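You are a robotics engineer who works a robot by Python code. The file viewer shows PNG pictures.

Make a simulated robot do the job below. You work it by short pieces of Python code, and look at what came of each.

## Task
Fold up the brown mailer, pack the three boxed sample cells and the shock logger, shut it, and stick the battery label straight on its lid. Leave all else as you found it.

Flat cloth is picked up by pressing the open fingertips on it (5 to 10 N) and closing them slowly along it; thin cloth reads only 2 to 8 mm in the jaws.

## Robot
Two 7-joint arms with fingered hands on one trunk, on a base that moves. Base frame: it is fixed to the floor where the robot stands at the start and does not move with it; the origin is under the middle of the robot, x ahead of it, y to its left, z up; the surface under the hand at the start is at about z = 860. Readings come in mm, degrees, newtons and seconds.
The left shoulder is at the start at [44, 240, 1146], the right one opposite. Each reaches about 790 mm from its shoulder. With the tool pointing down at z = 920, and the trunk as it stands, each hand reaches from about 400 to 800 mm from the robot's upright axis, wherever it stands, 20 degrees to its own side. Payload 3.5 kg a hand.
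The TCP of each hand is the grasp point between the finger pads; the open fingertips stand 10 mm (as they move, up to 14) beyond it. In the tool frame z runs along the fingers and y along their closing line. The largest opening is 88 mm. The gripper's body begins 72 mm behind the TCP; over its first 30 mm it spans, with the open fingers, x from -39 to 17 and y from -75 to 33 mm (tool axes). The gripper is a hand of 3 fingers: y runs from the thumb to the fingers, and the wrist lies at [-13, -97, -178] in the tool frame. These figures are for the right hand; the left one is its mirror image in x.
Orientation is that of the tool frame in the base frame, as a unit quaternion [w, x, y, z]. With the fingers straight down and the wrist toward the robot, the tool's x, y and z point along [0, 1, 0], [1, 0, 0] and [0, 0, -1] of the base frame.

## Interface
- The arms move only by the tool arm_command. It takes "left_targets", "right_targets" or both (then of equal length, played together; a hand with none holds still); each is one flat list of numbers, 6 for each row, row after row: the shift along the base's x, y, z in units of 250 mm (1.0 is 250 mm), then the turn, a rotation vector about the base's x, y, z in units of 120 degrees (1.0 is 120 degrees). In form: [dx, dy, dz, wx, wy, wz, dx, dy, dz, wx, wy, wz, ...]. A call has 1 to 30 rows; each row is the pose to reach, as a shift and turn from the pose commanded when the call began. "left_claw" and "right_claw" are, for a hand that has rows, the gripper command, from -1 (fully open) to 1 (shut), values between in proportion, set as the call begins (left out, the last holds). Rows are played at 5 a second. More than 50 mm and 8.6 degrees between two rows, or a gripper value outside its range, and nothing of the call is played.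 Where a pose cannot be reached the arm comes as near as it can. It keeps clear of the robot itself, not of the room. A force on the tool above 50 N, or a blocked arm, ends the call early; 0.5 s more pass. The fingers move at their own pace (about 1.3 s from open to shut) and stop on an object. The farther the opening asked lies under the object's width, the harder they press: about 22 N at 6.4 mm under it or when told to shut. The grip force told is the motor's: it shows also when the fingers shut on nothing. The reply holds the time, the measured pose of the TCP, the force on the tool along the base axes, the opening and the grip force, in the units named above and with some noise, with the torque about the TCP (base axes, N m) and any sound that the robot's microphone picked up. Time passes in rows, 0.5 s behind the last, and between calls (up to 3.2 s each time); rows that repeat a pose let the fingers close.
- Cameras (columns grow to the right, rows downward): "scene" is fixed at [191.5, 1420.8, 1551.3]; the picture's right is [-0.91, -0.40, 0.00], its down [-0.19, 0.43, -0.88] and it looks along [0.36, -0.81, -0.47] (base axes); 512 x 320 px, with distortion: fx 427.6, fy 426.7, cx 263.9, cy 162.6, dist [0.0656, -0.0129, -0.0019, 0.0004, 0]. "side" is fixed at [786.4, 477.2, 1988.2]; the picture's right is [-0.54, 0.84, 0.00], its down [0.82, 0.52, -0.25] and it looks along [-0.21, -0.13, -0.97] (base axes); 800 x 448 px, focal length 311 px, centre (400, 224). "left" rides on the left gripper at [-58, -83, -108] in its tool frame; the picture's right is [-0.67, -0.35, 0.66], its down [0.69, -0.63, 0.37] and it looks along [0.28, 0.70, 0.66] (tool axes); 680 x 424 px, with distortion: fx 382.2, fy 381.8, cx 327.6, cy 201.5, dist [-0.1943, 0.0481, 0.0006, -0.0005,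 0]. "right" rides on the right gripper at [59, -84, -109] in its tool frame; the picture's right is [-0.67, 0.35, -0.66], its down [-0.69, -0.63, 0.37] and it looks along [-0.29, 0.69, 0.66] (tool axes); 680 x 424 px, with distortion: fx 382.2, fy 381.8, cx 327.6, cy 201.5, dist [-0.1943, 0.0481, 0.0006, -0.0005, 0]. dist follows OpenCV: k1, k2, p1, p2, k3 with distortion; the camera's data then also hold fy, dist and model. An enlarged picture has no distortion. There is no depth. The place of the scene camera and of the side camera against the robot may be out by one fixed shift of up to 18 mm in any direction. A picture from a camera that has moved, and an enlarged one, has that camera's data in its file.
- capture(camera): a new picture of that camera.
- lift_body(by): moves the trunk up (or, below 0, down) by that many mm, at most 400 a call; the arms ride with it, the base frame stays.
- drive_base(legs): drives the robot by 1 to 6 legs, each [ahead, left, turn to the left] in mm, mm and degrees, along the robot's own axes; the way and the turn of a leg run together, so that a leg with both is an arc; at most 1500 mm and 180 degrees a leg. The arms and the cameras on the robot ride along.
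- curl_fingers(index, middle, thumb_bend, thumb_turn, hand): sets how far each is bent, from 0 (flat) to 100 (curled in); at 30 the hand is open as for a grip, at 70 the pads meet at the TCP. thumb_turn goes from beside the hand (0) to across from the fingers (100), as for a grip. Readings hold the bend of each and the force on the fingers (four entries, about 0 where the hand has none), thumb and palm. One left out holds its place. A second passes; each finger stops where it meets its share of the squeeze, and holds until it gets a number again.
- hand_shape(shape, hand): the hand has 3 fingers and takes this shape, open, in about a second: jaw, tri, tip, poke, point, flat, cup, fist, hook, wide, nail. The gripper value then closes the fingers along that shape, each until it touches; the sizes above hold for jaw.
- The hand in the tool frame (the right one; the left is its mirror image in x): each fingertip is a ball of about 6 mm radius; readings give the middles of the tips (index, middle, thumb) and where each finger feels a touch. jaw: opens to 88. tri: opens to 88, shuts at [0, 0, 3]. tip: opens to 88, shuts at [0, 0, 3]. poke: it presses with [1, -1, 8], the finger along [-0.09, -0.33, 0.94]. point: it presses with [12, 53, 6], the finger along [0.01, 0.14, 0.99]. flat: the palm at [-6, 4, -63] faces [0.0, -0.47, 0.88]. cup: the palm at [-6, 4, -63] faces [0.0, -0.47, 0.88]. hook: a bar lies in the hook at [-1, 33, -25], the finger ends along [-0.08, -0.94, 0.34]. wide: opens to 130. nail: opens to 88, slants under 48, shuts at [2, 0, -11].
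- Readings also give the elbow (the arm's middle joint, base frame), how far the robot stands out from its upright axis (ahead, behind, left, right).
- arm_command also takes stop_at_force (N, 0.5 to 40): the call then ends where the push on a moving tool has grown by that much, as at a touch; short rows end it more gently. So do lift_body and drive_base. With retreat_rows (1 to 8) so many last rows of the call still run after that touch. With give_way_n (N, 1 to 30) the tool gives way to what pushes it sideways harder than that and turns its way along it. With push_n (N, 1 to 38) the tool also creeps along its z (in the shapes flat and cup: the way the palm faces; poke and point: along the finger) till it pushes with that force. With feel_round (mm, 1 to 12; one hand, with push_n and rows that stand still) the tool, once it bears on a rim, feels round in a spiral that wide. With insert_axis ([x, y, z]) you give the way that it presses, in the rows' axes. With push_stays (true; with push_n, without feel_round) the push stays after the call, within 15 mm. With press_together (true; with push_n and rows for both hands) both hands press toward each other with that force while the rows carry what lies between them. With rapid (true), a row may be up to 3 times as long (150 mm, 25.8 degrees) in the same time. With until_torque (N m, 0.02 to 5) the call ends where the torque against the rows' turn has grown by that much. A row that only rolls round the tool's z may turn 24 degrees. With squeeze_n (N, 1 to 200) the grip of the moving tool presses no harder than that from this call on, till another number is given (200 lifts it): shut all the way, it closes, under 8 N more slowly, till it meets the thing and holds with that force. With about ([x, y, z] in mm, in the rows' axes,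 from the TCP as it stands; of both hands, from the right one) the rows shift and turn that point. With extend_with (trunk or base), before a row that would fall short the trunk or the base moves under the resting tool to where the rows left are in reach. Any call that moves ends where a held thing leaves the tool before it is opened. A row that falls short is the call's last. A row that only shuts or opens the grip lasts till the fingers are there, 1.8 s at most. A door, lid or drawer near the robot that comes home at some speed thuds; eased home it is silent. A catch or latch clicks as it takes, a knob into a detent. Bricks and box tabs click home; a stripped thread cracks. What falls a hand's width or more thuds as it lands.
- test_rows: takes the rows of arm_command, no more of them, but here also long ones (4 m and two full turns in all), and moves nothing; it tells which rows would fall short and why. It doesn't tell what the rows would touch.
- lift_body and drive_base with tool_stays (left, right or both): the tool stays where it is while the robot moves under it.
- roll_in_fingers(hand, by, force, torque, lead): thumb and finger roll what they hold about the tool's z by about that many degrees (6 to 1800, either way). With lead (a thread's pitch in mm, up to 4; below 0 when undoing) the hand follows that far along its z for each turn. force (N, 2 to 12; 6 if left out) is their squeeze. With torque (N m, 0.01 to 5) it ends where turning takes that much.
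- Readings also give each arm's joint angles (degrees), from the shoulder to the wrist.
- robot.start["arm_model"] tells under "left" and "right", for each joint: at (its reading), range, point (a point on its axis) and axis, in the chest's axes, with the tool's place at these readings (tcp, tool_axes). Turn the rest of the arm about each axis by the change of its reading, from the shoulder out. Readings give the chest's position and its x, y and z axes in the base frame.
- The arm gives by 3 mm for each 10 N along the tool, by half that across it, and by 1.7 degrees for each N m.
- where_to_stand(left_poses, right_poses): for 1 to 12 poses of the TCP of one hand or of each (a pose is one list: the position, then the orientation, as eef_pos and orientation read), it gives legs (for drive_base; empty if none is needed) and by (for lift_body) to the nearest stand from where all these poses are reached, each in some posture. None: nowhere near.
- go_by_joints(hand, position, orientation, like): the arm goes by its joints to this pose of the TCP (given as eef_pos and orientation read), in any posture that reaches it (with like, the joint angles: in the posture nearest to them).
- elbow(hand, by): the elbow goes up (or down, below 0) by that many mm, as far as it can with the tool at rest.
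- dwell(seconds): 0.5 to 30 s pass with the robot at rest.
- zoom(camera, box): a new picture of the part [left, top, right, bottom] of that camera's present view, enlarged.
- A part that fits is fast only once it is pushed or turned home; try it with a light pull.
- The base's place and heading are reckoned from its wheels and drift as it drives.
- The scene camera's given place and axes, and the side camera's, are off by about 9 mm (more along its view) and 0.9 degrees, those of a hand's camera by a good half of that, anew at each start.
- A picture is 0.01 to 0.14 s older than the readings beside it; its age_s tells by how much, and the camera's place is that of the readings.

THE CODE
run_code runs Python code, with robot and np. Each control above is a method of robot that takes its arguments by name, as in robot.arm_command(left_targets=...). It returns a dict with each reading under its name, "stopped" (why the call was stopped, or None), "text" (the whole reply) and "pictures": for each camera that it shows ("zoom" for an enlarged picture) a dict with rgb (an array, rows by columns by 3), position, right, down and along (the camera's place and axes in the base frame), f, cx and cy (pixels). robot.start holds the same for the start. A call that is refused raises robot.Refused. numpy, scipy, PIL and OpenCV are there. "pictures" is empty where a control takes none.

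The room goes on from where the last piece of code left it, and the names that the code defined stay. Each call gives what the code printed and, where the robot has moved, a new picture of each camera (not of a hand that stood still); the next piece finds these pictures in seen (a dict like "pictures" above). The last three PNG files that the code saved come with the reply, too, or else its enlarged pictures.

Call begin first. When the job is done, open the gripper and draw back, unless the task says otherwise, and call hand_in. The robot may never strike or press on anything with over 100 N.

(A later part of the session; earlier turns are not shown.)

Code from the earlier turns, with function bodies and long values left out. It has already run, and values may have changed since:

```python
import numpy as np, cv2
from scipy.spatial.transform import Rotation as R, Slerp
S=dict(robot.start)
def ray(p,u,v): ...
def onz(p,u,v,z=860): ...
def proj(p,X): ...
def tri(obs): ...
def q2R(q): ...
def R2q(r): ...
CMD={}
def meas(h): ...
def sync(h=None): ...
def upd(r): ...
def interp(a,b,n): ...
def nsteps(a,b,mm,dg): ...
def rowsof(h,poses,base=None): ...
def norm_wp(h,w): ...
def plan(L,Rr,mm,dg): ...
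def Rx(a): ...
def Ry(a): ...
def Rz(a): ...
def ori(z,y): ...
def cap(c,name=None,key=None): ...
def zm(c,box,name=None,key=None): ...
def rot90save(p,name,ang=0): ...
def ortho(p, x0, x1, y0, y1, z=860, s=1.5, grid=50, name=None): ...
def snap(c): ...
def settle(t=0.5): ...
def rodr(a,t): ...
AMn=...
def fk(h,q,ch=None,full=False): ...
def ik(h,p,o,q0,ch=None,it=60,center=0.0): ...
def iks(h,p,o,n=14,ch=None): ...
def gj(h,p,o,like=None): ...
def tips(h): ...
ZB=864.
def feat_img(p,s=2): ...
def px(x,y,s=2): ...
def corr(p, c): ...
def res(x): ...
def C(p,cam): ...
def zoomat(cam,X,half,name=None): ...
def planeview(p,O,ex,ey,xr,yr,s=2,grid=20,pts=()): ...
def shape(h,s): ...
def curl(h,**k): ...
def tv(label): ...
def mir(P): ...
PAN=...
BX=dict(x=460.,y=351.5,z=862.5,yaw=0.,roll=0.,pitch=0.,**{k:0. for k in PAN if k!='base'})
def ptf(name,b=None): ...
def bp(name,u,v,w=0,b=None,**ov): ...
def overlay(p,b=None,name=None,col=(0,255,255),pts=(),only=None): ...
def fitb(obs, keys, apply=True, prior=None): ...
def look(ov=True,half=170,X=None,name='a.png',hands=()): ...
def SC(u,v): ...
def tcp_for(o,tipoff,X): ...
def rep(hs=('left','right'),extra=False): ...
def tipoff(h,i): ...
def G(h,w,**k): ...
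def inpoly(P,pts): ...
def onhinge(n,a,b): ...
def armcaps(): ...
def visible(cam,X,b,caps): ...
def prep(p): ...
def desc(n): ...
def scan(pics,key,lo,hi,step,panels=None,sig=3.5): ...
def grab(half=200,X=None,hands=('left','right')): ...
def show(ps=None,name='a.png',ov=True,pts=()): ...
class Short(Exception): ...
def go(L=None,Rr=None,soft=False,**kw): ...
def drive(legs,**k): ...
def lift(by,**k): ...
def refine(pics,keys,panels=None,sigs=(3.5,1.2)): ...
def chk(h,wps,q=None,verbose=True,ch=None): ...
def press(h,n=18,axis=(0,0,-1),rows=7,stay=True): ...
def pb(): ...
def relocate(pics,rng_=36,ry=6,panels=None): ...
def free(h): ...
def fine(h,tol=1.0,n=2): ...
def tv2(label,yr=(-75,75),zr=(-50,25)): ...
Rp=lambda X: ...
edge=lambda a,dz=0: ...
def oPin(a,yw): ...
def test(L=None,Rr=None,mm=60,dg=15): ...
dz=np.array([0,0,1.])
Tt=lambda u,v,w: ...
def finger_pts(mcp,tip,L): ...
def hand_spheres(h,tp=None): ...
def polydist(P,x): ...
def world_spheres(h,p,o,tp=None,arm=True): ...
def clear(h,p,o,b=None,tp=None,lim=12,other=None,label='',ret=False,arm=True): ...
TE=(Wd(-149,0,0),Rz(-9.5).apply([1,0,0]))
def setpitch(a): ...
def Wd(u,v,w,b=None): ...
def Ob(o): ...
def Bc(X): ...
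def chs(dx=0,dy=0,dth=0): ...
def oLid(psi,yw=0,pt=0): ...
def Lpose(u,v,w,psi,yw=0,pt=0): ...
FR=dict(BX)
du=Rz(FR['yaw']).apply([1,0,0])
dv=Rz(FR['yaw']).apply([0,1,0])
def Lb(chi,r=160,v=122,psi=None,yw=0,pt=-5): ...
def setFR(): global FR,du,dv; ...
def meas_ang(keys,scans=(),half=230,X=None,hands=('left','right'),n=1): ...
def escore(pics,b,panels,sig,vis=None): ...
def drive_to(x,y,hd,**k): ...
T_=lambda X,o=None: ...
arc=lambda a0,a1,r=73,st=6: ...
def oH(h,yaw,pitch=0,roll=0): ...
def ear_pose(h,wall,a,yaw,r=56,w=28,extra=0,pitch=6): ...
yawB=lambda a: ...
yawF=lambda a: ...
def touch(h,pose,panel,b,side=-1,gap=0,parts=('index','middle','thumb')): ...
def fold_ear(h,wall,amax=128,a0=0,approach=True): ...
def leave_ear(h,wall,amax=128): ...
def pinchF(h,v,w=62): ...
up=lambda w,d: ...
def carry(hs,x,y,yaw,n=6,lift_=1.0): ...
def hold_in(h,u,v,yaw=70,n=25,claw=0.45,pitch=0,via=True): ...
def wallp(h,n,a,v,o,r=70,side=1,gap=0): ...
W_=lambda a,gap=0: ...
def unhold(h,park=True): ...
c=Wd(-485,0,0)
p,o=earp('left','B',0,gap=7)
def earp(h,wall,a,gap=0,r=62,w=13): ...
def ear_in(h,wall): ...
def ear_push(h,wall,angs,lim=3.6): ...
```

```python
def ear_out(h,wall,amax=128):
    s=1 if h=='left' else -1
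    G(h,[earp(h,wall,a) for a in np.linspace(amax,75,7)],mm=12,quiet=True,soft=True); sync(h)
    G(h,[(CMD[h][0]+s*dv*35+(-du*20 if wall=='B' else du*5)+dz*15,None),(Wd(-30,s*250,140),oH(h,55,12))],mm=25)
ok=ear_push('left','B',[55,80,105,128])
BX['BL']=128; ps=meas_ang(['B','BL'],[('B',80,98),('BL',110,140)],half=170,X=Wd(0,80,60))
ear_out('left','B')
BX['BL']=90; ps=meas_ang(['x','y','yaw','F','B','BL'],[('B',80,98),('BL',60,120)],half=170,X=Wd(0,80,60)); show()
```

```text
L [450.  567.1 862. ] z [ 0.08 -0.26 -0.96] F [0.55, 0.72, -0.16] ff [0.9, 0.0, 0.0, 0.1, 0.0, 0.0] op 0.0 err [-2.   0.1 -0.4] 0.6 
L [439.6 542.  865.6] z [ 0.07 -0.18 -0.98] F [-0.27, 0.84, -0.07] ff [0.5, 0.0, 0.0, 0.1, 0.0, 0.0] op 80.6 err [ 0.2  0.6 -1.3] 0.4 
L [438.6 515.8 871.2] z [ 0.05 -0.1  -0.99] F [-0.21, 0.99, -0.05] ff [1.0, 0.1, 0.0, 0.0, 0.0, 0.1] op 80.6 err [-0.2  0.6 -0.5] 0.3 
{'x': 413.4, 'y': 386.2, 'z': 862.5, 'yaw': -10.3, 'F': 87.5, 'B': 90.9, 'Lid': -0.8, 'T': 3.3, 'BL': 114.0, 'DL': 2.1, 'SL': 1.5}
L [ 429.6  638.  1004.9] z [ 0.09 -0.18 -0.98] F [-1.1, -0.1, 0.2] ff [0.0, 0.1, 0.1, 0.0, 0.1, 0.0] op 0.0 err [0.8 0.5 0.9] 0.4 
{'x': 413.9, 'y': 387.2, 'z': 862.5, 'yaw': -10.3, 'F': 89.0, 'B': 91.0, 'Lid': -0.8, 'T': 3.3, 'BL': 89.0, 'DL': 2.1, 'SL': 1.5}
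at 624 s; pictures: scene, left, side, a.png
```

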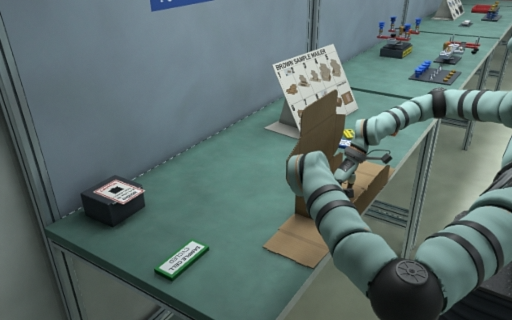

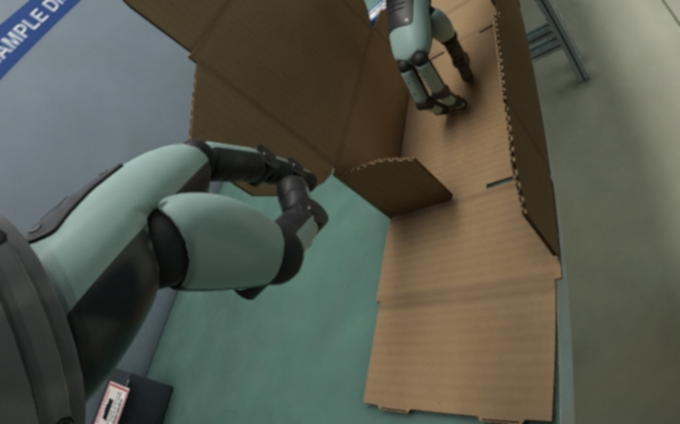

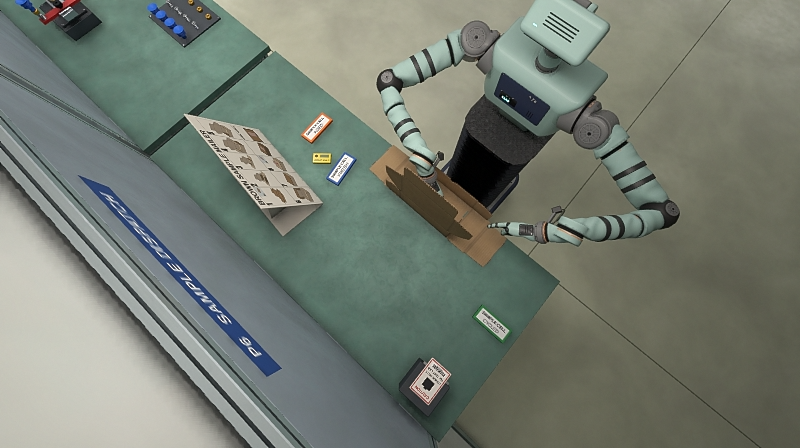

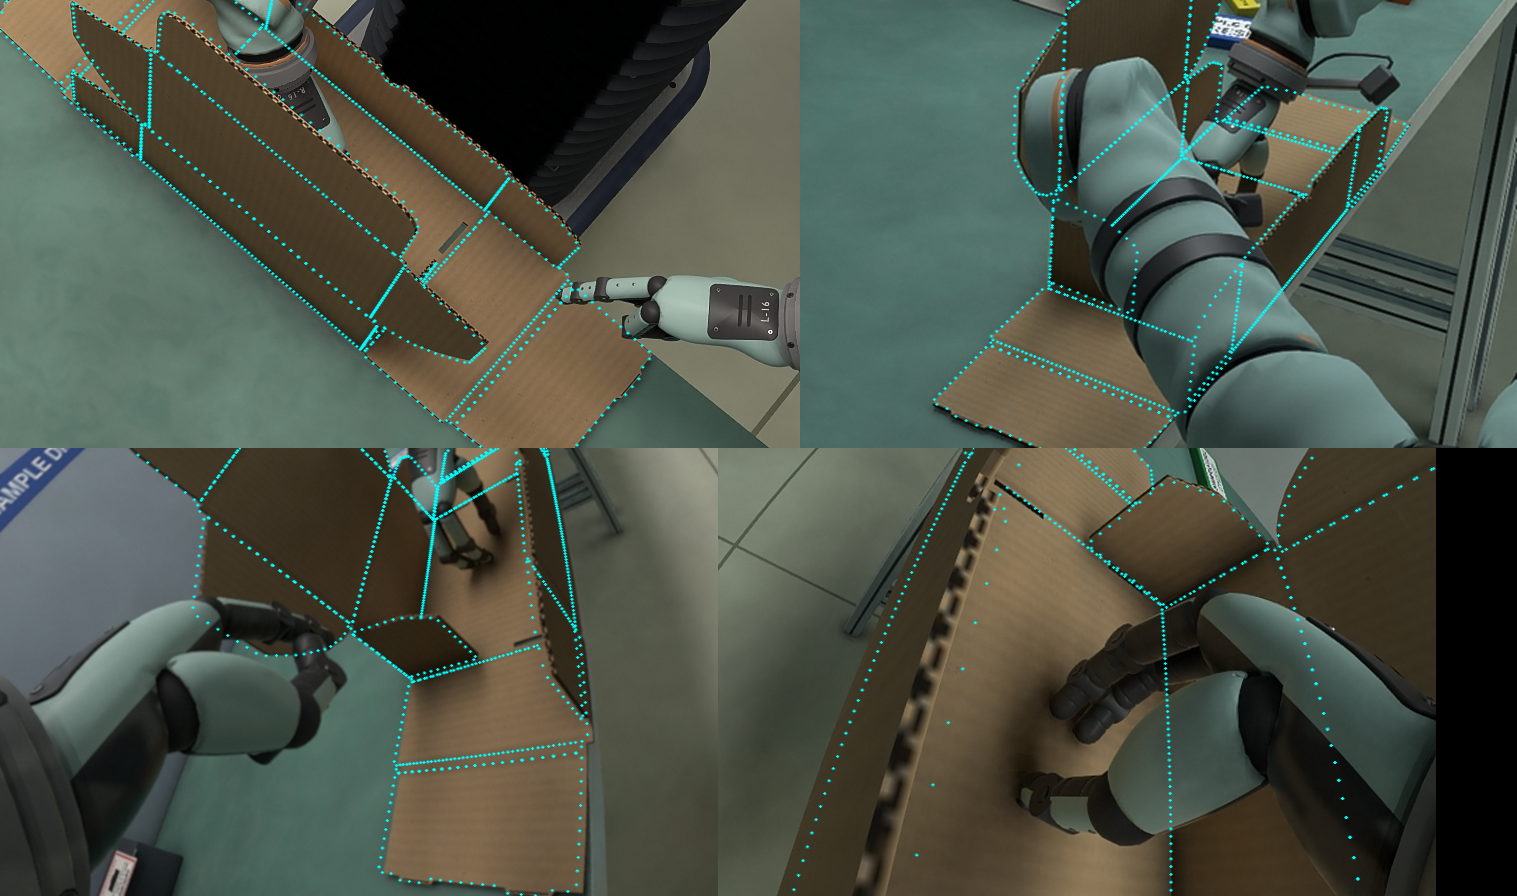

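```python
setFR()
for a in (0,60,90,110,128): clear('left',*earp('left','F',a),b=dict(FL=a),lim=6,other=meas('right'),label='F%d'%a)
ear_in('left','F'); ok=ear_push('left','F',[0,20,40,65,90,110,128])
if ok:
    ear_out('left','F')
    BX['FL']=90
ps=meas_ang(['x','y','yaw','F','B','BL','FL'],[('FL',40,120)],half=170,X=Wd(0,80,60)); show()
```

```text
F0 left index2/FL:0 index1/FL:2
F60 left index2/FL:0 index1/FL:4 index2/SL:6
F90 left index2/FL:0 index1/FL:3
F110 left index2/FL:0 index1/FL:3
F128 left middle0/BL:-2 middle1/BL:-1 index2/FL:0 index1/FL:2
chk left ok (4, 0, [-29.0, 98.0, 16.0, 140.0, 75.0, -12.0, 13.0]) end [ 54.  59. -51. 100. 121. -64. -32.] elbow [ 273.  875. 1052.]
L [337.1 624.1 856.6] z [ 0.22 -0.32 -0.92] F [-0.16, -0.32, 0.01] ff [0.0, 0.0, 0.0, 0.0, 0.0, 0.0] op 0.0 err [-0.6 -0.4  0.1] 0.1 
L [368.4 620.4 858.4] z [ 0.18 -0.32 -0.93] F [-0.82, 0.36, -0.03] ff [1.1, 0.0, 0.0, 0.0, 0.0, 0.0] op 80.6 err [-2.7 -0.1  0.9] 0.4 
L [393.2 609.6 857.5] z [ 0.13 -0.33 -0.93] F [-0.36, 0.57, -0.09] ff [0.9, 0.0, 0.1, 0.0, 0.0, 0.0] op 80.6 err [-1.5  0.6 -1. ] 0.3 
L [414.8 589.3 860. ] z [ 0.07 -0.31 -0.95] F [-0.29, 0.71, -0.27] ff [0.8, 0.1, 0.1, 0.1, 0.0, 0.0] op 80.6 err [-2.   0.5 -0.1] 0.4 
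L [426.9 562.7 864.6] z [ 0.02 -0.24 -0.97] F [0.12, 0.69, 0.04] ff [0.8, 0.1, 0.1, 0.0, 0.1, 0.0] op 80.6 err [-2.   0.8  0.2] 0.2 
L [429.3 542.  868.7] z [-0.01 -0.17 -0.98] F [0.05, 0.87, -0.28] ff [0.5, 0.0, 0.0, 0.1, 0.1, 0.1] op 0.2 err [-0.4  0.6  0.9] 0.4 
L [423.2 524.9 872.3] z [-0.01 -0.11 -0.99] F [0.29, 0.83, -0.25] ff [1.0, 0.1, 0.1, 0.0, 0.1, 0.0] op 80.7 err [-2.   1.8  0.2] 0.1 
L [ 429.2  639.7 1003. ] z [ 0.09 -0.19 -0.98] F [0.5, 0.4, 0.4] ff [0.0, 0.0, 0.0, 0.0, 0.1, 0.0] op 80.7 err [-0.1  1.2 -1. ] 0.2 
{'x': 413.9, 'y': 387.2, 'z': 862.5, 'yaw': -10.3, 'F': 83.0, 'B': 91.0, 'Lid': -0.8, 'T': 3.3, 'FL': 89.4, 'BL': 86.4, 'DL': 2.1, 'SL': 1.5}
at 643 s; pictures: scene, left, side, a.png
```

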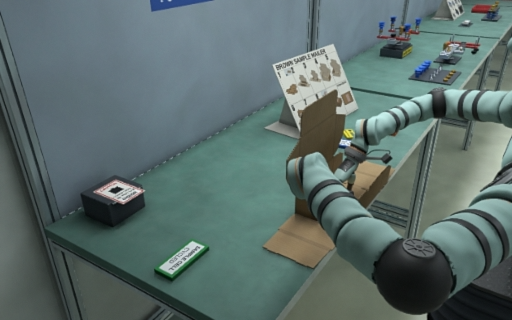

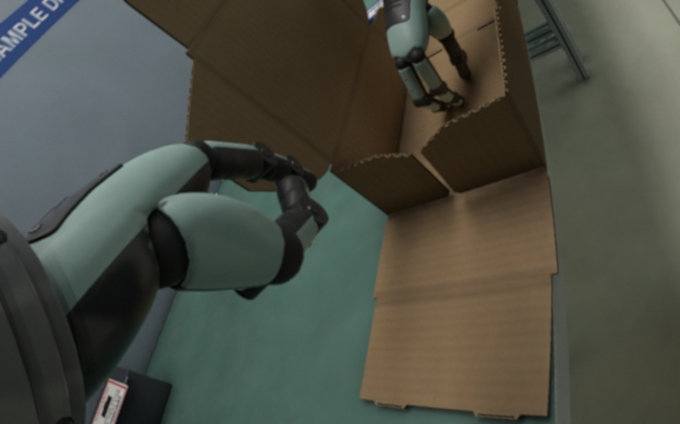

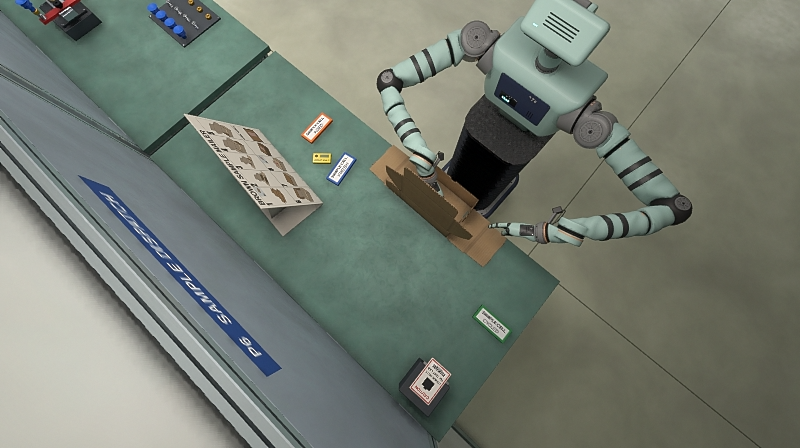

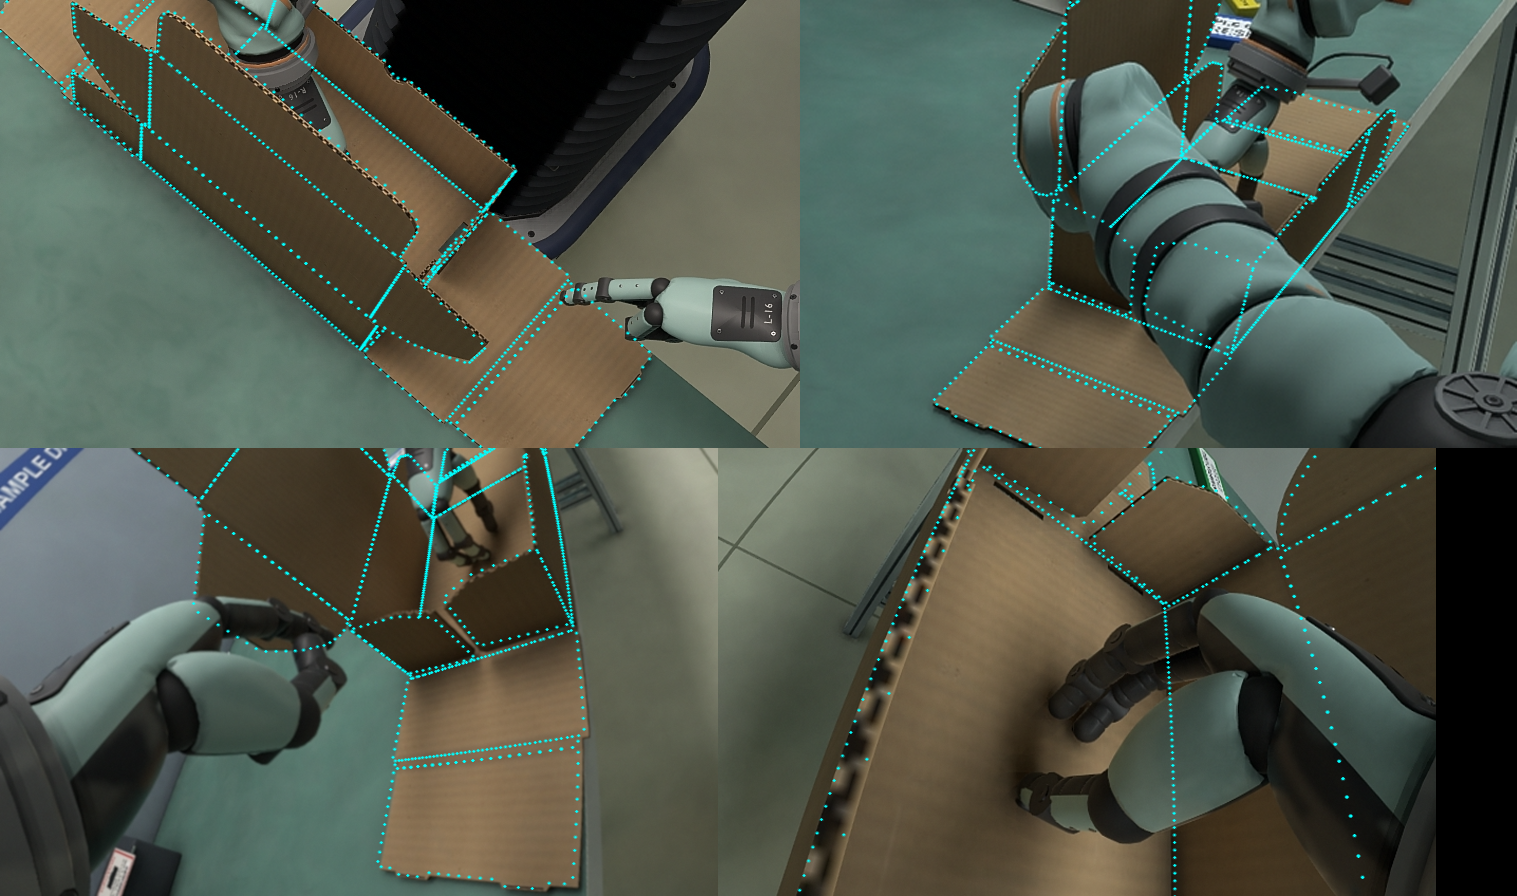

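```python
setFR(); print(S['left_joint angles'])
unhold('right'); shape('right','point'); settle(0.6); sync(); print(S['right_fingertips'],S['right_joint angles'])
hold_in('left',-8,10,n=28); clear('left',*meas('left'),lim=12)
for a in (0,60,90,128): clear('right',*earp('right','B',a),b=dict(BR=a),lim=6,other=meas('left'),label='B%d'%a)
ear_in('right','B'); ok=ear_push('right','B',[0,10,20,35,55,80,105,128])
if ok:
    ear_out('right','B'); BX['BR']=90
ps=meas_ang(['x','y','yaw','F','B','BR'],[('BR',0,120)],half=170,X=Wd(0,-60,60)); show()
```

```text
[44.2, 91.6, -33.7, 119.4, 122.7, -48.2, -9.4]
R [ 329.7  191.7 1028. ] z [ 0.08  0.05 -1.  ] F [-0.5, -0.2, -0.4] ff [0.0, 0.1, 0.0, 0.0, 0.0, 0.1] op 23.7 err [ 2.7  2.1 -1. ] 0.3 
[[12.2, 53.3, -1.3], [-7.4, -5.9, -47.9], [15.0, 25.8, -23.6]] [73.4, 95.0, -57.2, 132.6, 99.9, -53.2, 37.7]
hold left clear
chk left ok (24, 0, [51.0, 84.0, -37.0, 120.0, 116.0, -55.0, 0.0]) end [ 66.  40. -59. 101.  89. -68.  17.] elbow [ 323.  772. 1040.]
L [409.2 399.6 871.2] z [ 0.    0.01 -1.  ] F [0.09, 2.93, 23.39] ff [1.2, 1.6, 0.0, 0.0, 25.3, 0.0] op 23.2 err [0. 0. 0.] 0.0 
 left middle2/base:-2 index2/base:-1 thumb2/base:-1 middle2/table:1 index2/table:2 thumb2/table:2 middle1/base:7 index1/base:9 middle1/table:10
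B0 right index2/BR:0 index1/BR:2 index0/BR:6
B60 right index2/BR:0 index1/BR:3
B90 right index2/BR:0 index1/BR:2
B128 right index1/BR:0 index2/BR:1
chk right ok (17, 0, [49.0, 56.0, -17.0, 69.0, 147.0, -102.0, -33.0]) end [ 32.  42. -21. 112.  83. -80.  11.] elbow [ 66.  30. 942.]
R [461.4 146.3 854.2] z [ 0.07  0.38 -0.92] F [0.23, -0.27, 0.2] ff [0.0, 0.1, 0.0, 0.1, 0.0, 0.0] op 80.5 err [-0.7 -1.3 -0.8] 0.3 
R [443.  148.7 854.8] z [ 0.09  0.37 -0.93] F [0.19, 0.16, 0.43] ff [0.3, 0.0, 0.0, 0.1, 0.1, 0.0] op 0.0 err [-0.4 -1.7 -0.6] 0.4 
R [429.9 154.3 856.1] z [ 0.11  0.34 -0.93] F [0.69, -0.61, -0.27] ff [0.9, 0.1, 0.0, 0.0, 0.1, 0.0] op 80.6 err [-0.7 -1.4 -1. ] 0.4 
R [412.8 162.9 856.5] z [ 0.15  0.33 -0.93] F [1.09, -0.57, -0.26] ff [1.0, 0.1, 0.1, 0.0, 0.0, 0.0] op 0.0 err [-2.1 -1.3 -1.2] 0.4 
R [397.5 178.9 858.9] z [ 0.18  0.3  -0.94] F [0.64, -0.18, 0.02] ff [1.0, 0.0, 0.0, 0.0, 0.1, 0.1] op 0.0 err [-0.8 -1.   0.4] 0.3 
R [385.  203.8 863.3] z [ 0.17  0.22 -0.96] F [0.08, -1.06, -0.3] ff [0.9, 0.0, 0.0, 0.0, 0.0, 0.1] op 0.0 err [-0.3 -2.4  0.5] 0.2 
R [380.2 231.9 870.5] z [ 0.13  0.15 -0.98] F [-0.54, -0.95, -0.41] ff [0.6, 0.0, 0.0, 0.1, 0.1, 0.1] op 80.6 err [-1.2 -2.7  3.3] 0.6 
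R [387.9 256.4 871.9] z [ 0.09  0.07 -0.99] F [-1.01, -0.81, -0.47] ff [0.9, 0.0, 0.0, 0.1, 0.1, 0.1] op 80.6 err [-1.3 -1.3  1. ] 0.3 
R [ 339.8  144.5 1001.4] z [ 0.15  0.15 -0.98] F [0.0, 0.5, -0.1] ff [0.0, 0.0, 0.0, 0.0, 0.0, 0.0] op 80.6 err [ 0.3 -2.1 -2.6] 0.2 
{'x': 413.0, 'y': 384.9, 'z': 862.5, 'yaw': -10.3, 'F': 83.5, 'B': 91.0, 'Lid': -0.8, 'T': 3.3, 'FL': 89.4, 'BL': 86.4, 'BR': -3.5, 'DL': 2.1, 'SL': 1.5}
at 678 s; pictures: scene, right, left, side, a.png
```

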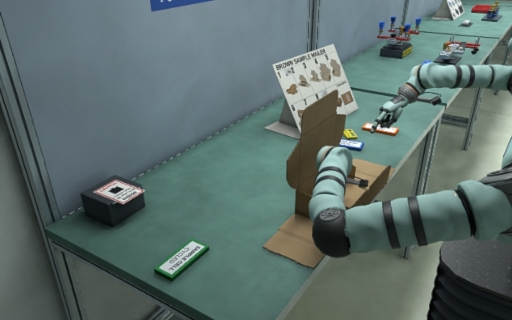

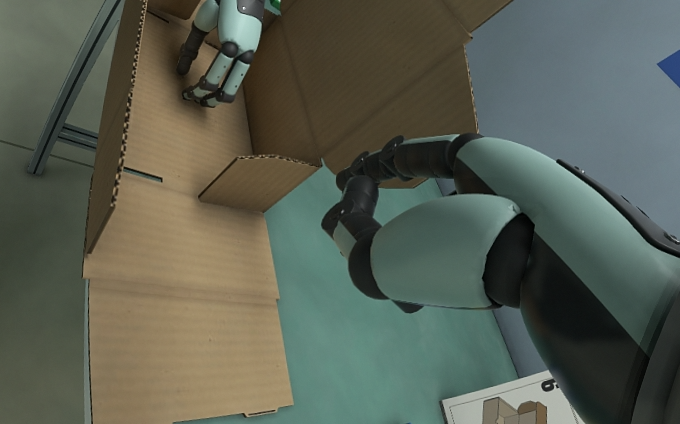

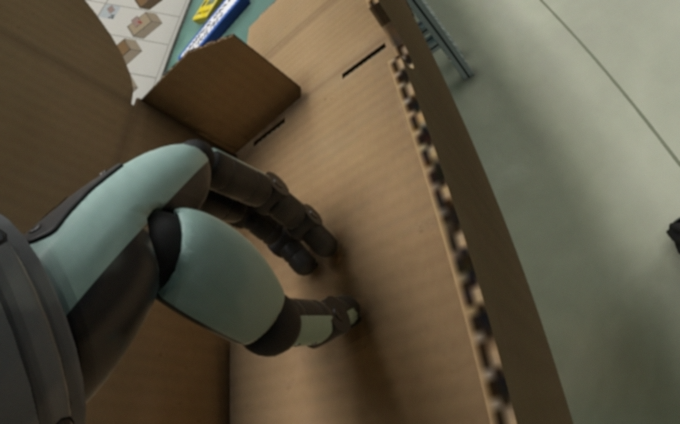

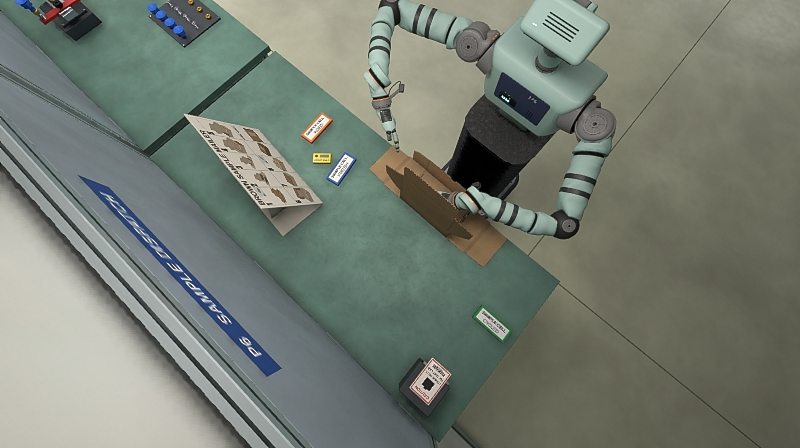

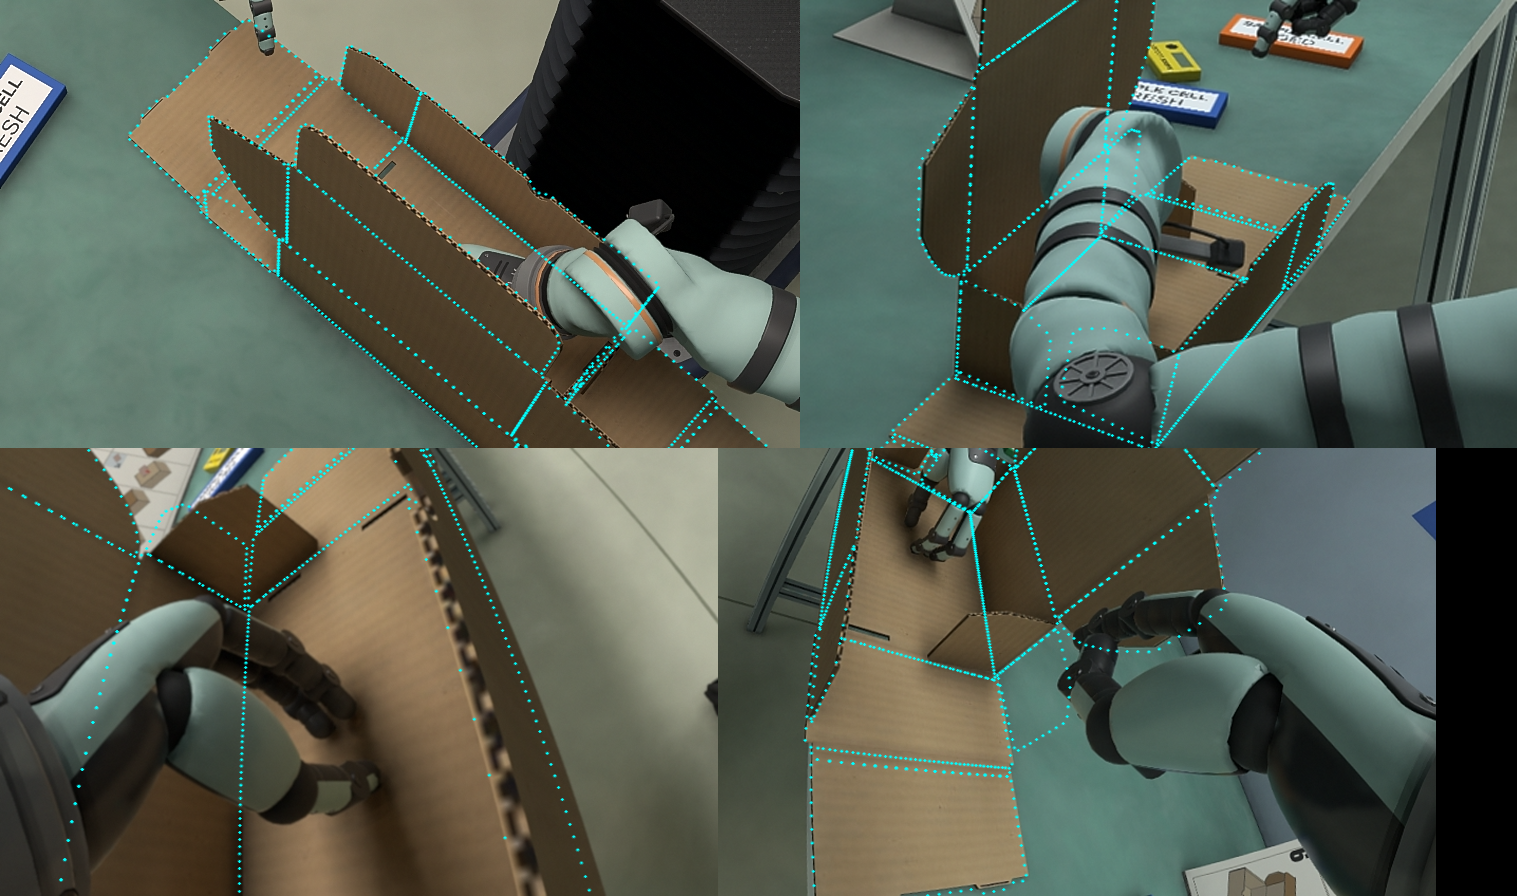

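```python
BX['BR']=87
print(BX)
```

```text
{'x': 413.0, 'y': 384.9, 'z': 862.5, 'yaw': -10.34, 'roll': 0, 'pitch': 0, 'F': 83.5, 'B': 91.0, 'Lid': -0.7999999999999999, 'T': 3.3, 'FL': 89.4, 'FR': 0.0, 'BL': 86.4, 'BR': 87, 'DL': 2.1, 'DR': 0.0, 'SL': 1.5, 'SR': 0.0, 'ML': 0.0, 'MR': 0.0, 'IL': 0.0, 'IR': 0.0}
at 678 s; pictures: none, as the robot has not moved
```

```python
setFR()
for a in [0,30,60,90,128]:
    clear('right',*earp('right','F',a),b={'FR':a},other=meas('left'),label=str(a))
ear_in('right','F')
ok=ear_push('right','F',[0,20,40,65,90,110,128])
print(ok)
```

```text
0 right index1/FR:0 index2/FR:0 index0/FR:7 index2/SR:9
30 right index2/FR:0 index1/FR:1 index2/SR:7 index2/table:10 index0/FR:11
60 right index2/FR:0 index1/FR:3 index2/SR:7 thumb1/MR:10 thumb1/IR:10 index2/table:10 thumb1/SR:11 thumb2/MR:12
90 right index2/FR:0 index1/FR:2 index2/base:7 index2/SR:7 index2/table:10 index1/BR:12
128 right index2/FR:0 index1/FR:2 middle0/BR:2 middle1/BR:2 index2/base:7 palm/BR:7 index0/FR:10 index2/table:10
chk right ok (4, 0, [-38.0, 99.0, 24.0, 140.0, 75.0, -9.0, 11.0]) end [ 54.  62. -53. 100. 123. -61. -34.] elbow [ 108.  -21. 1061.]
R [256.4 190.8 854.6] z [ 0.33  0.21 -0.92] F [0.08, 0.33, 0.23] ff [0.1, 0.0, 0.0, 0.0, 0.1, 0.1] op 80.6 err [-0.1 -0.7 -1. ] 0.5 
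R [289.8 177.9 855.9] z [ 0.28  0.25 -0.93] F [-0.78, -0.03, -0.27] ff [1.0, 0.0, 0.0, 0.0, 0.1, 0.0] op 80.6 err [-0.6 -4.1 -1.6] 0.3 
R [314.8 184.4 858.6] z [ 0.24  0.26 -0.93] F [-0.54, -0.17, 0.52] ff [1.0, 0.0, 0.1, 0.0, 0.0, 0.0] op 80.6 err [-0.8 -1.4 -0.1] 0.3 
R [343.7 193.6 860. ] z [ 0.19  0.26 -0.95] F [-0.76, -0.42, -0.16] ff [0.7, 0.1, 0.0, 0.0, 0.1, 0.0] op 0.2 err [ 0.4 -2.6 -0.7] 0.5 
R [363.9 213.6 863.8] z [ 0.11  0.21 -0.97] F [-0.33, -0.89, 0.3] ff [0.7, 0.0, 0.1, 0.0, 0.0, 0.0] op 80.5 err [ 0.3 -1.7 -0.3] 0.4 
R [369.9 233.2 865.6] z [ 0.06  0.16 -0.98] F [-0.35, -0.36, 0.16] ff [0.9, 0.1, 0.1, 0.0, 0.0, 0.0] op 0.0 err [-1.9 -2.  -2.7] 0.3 
R [373.8 253.1 869.3] z [ 0.03  0.11 -0.99] F [0.05, -1.06, -0.2] ff [0.8, 0.0, 0.0, 0.0, 0.0, 0.1] op 81.1 err [-0.5 -2.  -1.6] 0.6 
True
at 695 s; pictures: scene, right, side
```

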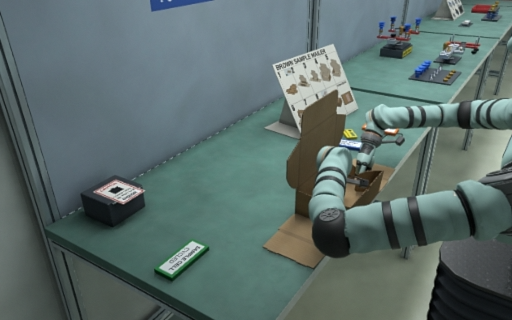

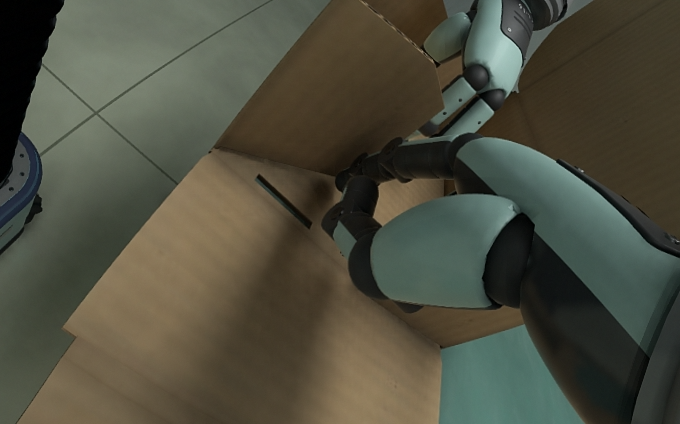

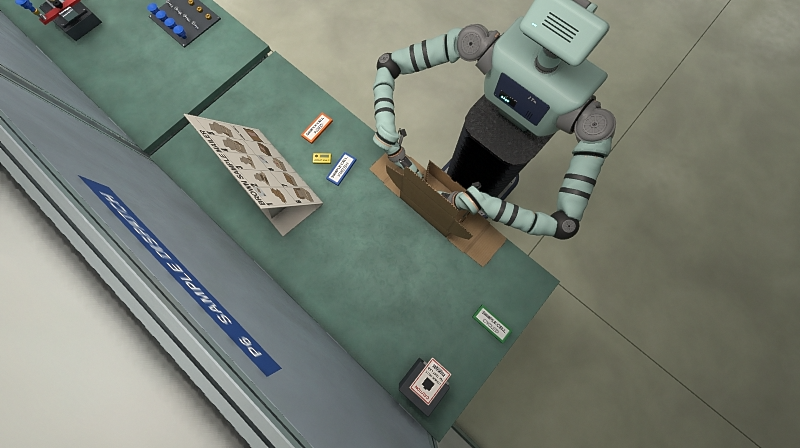

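```python
ear_out('right','F'); BX['FR']=90
print({k:v[:3] for k,v in PAN.items()})
ps=grab(230,Wd(0,0,40),['right'])
show(ps,'a.png')
```

```text
R [ 338.8  143.2 1003.5] z [ 0.15  0.15 -0.98] F [0.0, 0.6, 0.1] ff [0.0, 0.0, 0.0, 0.0, 0.0, 0.1] op 81.1 err [ 0.2 -1.1 -0.5] 0.4 
{'base': (None, None, None), 'F': ('base', (-76, 0), (-1, 0)), 'B': ('base', (76, 0), (1, 0)), 'Lid': ('B', (157.5, 0), (1, 0)), 'T': ('Lid', (307.5, 0), (1, 0)), 'FL': ('F', (0, 115), (0, 1)), 'FR': ('F', (0, -115), (0, -1)), 'BL': ('B', (0, 115), (0, 1)), 'BR': ('B', (0, -115), (0, -1)), 'DL': ('Lid', (0, 107.5), (0, 1)), 'DR': ('Lid', (0, -107.5), (0, -1)), 'SL': ('base', (0, 118.5), (0, 1)), 'SR': ('base', (0, -118.5), (0, -1)), 'ML': ('SL', (0, 199.5), (0, 1)), 'MR': ('SR', (0, -199.5), (0, -1)), 'IL': ('ML', (0, 206.5), (0, 1)), 'IR': ('MR', (0, -206.5), (0, -1))}
at 699 s; pictures: scene, right, side, a.png
```

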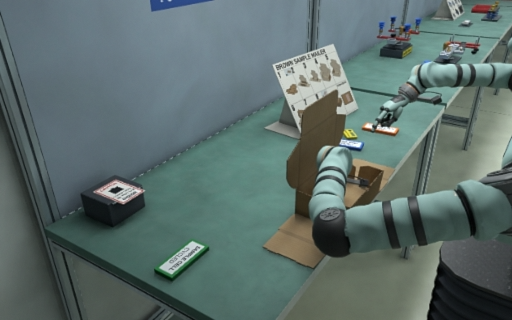

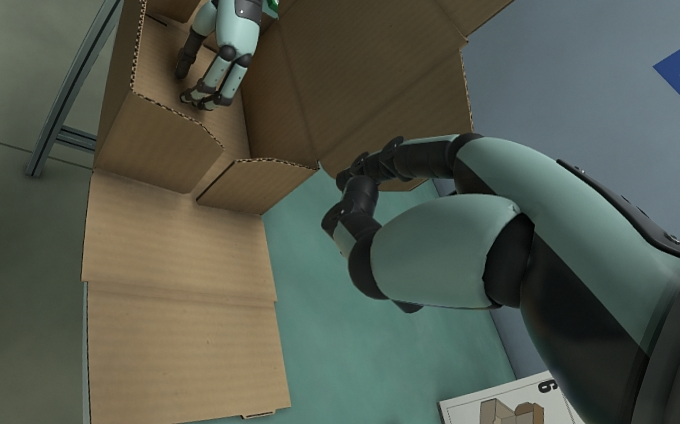

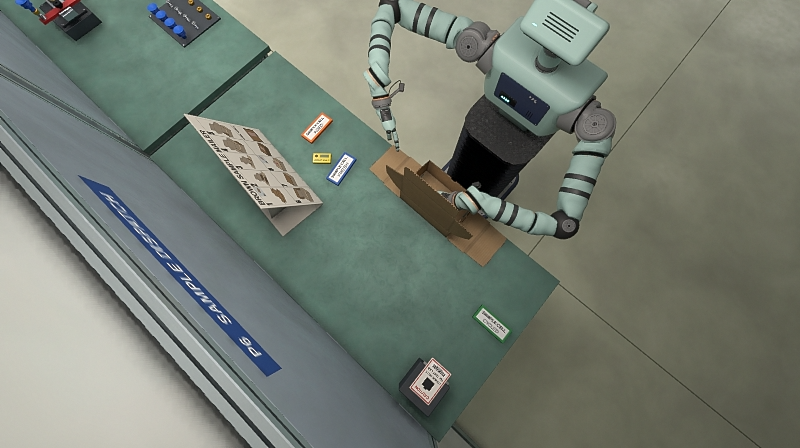

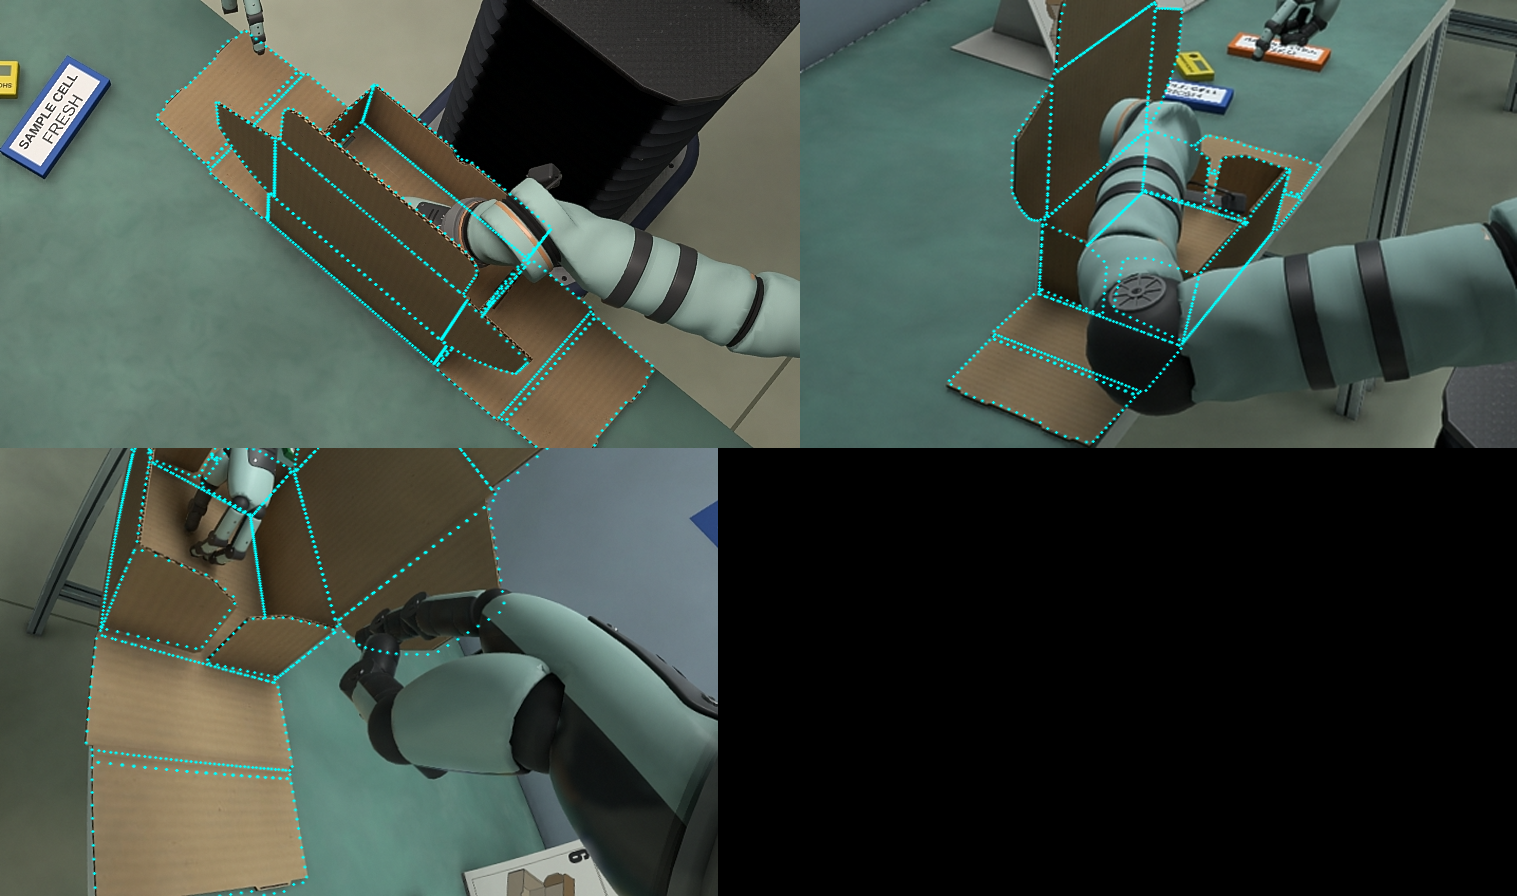

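```python
for j in robot.start['arm_model']['right'].get('joints',[]) if isinstance(robot.start['arm_model']['right'],dict) else []: print(j)
print([k for k in S.keys()])
print(TE, Bc([TE[0][0],TE[0][1],861]))
```

```text
['stopped', 'text', 'time', 'left_eef_pos', 'left_orientation', 'left_contact_force', 'left_torque', 'left_opening', 'left_gripper_force', 'left_shape', 'left_bend', 'left_finger forces', 'left_fingertips', 'left_joint angles', 'left_elbow', 'right_eef_pos', 'right_orientation', 'right_contact_force', 'right_torque', 'right_opening', 'right_gripper_force', 'right_shape', 'right_bend', 'right_finger forces', 'right_fingertips', 'right_joint angles', 'right_elbow', 'trunk travel left (down, up)', 'robot x, y, heading', 'stands out', 'chest position', 'chest axes', 'pictures', 'arm_model', "right joints allow a turn about the tool's z of", 'right hand out of reach, approached as far as the arm can', "left joints allow a turn about the tool's z of", 'left_mean force', 'right_mean force', 'left hand out of reach, approached as far as the arm can', 'stopped in row 13 (left hand)', 'stopped in row 11 (right hand)', 'right_still pressing with', 'right_touch', 'left_touch', 'stopped in row 3 (right hand)', 'left_still pressing with']
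(array([346.74567351, 379.04134143, 864.        ]), array([ 0.9862856 , -0.16504761,  0.        ])) [-64.1 -17.7  -3. ]
at 699 s; pictures: none, as the robot has not moved
```

```python
print(AMn['right']['rg'].tolist(), S['right_fingertips'], S['trunk travel left (down, up)'], S['robot x, y, heading'], S['chest position'])
def oFw(h,pitch,yaw,roll):
    # z along +u pitched down by pitch, yawed inward by yaw; roll about z: 0 = y up, +90 = y inward
    s=1 if h=='left' else -1
    base=R.from_matrix(np.array([[0,1,0],[0,0,1],[1,0,0]],float).T)
    return Ob(Rz(-s*yaw)*Ry(pitch)*Rx(s*roll)*base)
print(oFw('right',0,0,90).as_matrix().round(2))
def liftp(h,a,o,r=72,uin=-72):
    s=1 if h=='left' else -1; n='S'+h[0].upper()
    X=bp(n,uin,s*(118.5+r),-8,**{n:a})
    return (tcp_for(o,tipoff(h,0),X),o)
res=[]
for back in (0,80,160):
  for up_ in (0,70):
    c,Cm=chs(-back,0,0); ch=(c+[0,0,up_],Cm)
    for pitch in (0,15,30):
      for yaw in (0,20,40):
        for roll in (-90,-45,0,45,90,135):
            o=oFw('right',pitch,yaw,roll); q=S['right_joint angles']; mm=999
            for a in (0,45,85):
                q,e,mg,pts=ik('right',*liftp('right',a,o),q,ch,center=0.5,it=50); mm=min(mm,mg if e<2 else -e)
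            res.append((round(mm),back,up_,pitch,yaw,roll,q.round().tolist(),Bc(pts[5]).round().tolist()))
res.sort(reverse=True)
for r in res[:14]: print(r)
print()
for r in [r for r in res if r[1]==0][:10]: print(r)
```

```text
[[-66.0, 170.0], [-23.0, 147.0], [-147.0, 147.0], [2.0, 144.0], [-164.0, 164.0], [-164.0, 164.0], [-172.0, 172.0]] [[11.7, 51.2, -0.4], [-7.4, -5.9, -47.9], [15.0, 25.8, -23.6]] [-222.0, 232.0] [-62.7, 473.6, -9.8] [-50.9, 473.4, 1145.3]
[[ 0.    0.18  0.98]
 [ 0.    0.98 -0.18]
 [-1.    0.    0.  ]]
(53, 80, 0, 0, 20, 0, [14.0, 31.0, -39.0, 91.0, 30.0, 63.0, -39.0], [-230.0, -216.0, -79.0])
(52, 80, 70, 15, 20, 0, [8.0, 31.0, -37.0, 92.0, 36.0, 49.0, -37.0], [-261.0, -227.0, -28.0])
(51, 160, 70, 15, 0, 45, [14.0, 28.0, -23.0, 91.0, 21.0, 19.0, -47.0], [-266.0, -255.0, 31.0])
(51, 160, 0, 30, 20, 135, [58.0, 49.0, -32.0, 93.0, 106.0, -85.0, -102.0], [-129.0, -247.0, 264.0])
(51, 160, 0, 15, 20, 0, [18.0, 30.0, -30.0, 93.0, 48.0, 33.0, -36.0], [-261.0, -227.0, -28.0])
(51, 160, 0, 0, 0, 45, [17.0, 28.0, -22.0, 92.0, 17.0, 31.0, -54.0], [-250.0, -255.0, -18.0])
(51, 80, 70, 0, 0, 45, [5.0, 28.0, -27.0, 92.0, 11.0, 45.0, -61.0], [-250.0, -255.0, -18.0])
(50, 160, 70, 15, 40, -45, [18.0, 27.0, -38.0, 87.0, 64.0, 38.0, -12.0], [-284.0, -196.0, -2.0])
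(49, 0, 70, 0, 20, 0, [5.0, 30.0, -44.0, 85.0, 17.0, 79.0, -43.0], [-230.0, -216.0, -79.0])
(46, 160, 70, 30, 20, 0, [12.0, 23.0, -21.0, 94.0, 46.0, 12.0, -30.0], [-278.0, -234.0, 30.0])
(46, 160, 70, 15, 20, 0, [23.0, 30.0, -41.0, 77.0, 41.0, 51.0, -34.0], [-261.0, -227.0, -28.0])
(46, 160, 70, 0, 40, -90, [20.0, 25.0, -43.0, 98.0, 101.0, 53.0, -13.0], [-303.0, -133.0, 45.0])
(46, 160, 0, 30, 20, 90, [38.0, 42.0, -13.0, 93.0, 108.0, -67.0, -95.0], [-154.0, -320.0, 179.0])
(45, 160, 70, 30, 20, 90, [33.0, 35.0, -11.0, 86.0, 107.0, -66.0, -106.0], [-154.0, -320.0, 179.0])

(49, 0, 70, 0, 20, 0, [5.0, 30.0, -44.0, 85.0, 17.0, 79.0, -43.0], [-230.0, -216.0, -79.0])
(42, 0, 70, 15, 20, 0, [-4.0, 34.0, -38.0, 102.0, 31.0, 52.0, -41.0], [-261.0, -227.0, -28.0])
(41, 0, 70, 0, 0, 45, [-8.0, 30.0, -27.0, 103.0, 7.0, 47.0, -64.0], [-250.0, -255.0, -18.0])
(41, 0, 0, 0, 20, 0, [1.0, 34.0, -39.0, 103.0, 25.0, 64.0, -44.0], [-230.0, -216.0, -79.0])
(39, 0, 70, 0, 20, -45, [1.0, 18.0, -48.0, 92.0, 38.0, 81.0, -31.0], [-269.0, -111.0, -52.0])
(35, 0, 0, 0, 20, -45, [-0.0, 21.0, -47.0, 109.0, 47.0, 74.0, -42.0], [-269.0, -111.0, -52.0])
(35, 0, 0, 0, 0, 0, [-6.0, 18.0, -34.0, 103.0, 23.0, 65.0, -61.0], [-250.0, -157.0, -79.0])
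(34, 0, 70, 30, 40, 90, [16.0, 39.0, -6.0, 107.0, 123.0, -85.0, -108.0], [-85.0, -337.0, 179.0])
(34, 0, 70, 15, 40, -45, [-5.0, 34.0, -43.0, 110.0, 57.0, 48.0, -22.0], [-284.0, -196.0, -2.0])
(34, 0, 70, 0, 0, 0, [-1.0, 17.0, -37.0, 85.0, 16.0, 81.0, -60.0], [-250.0, -157.0, -79.0])
at 699 s; pictures: none, as the robot has not moved
```

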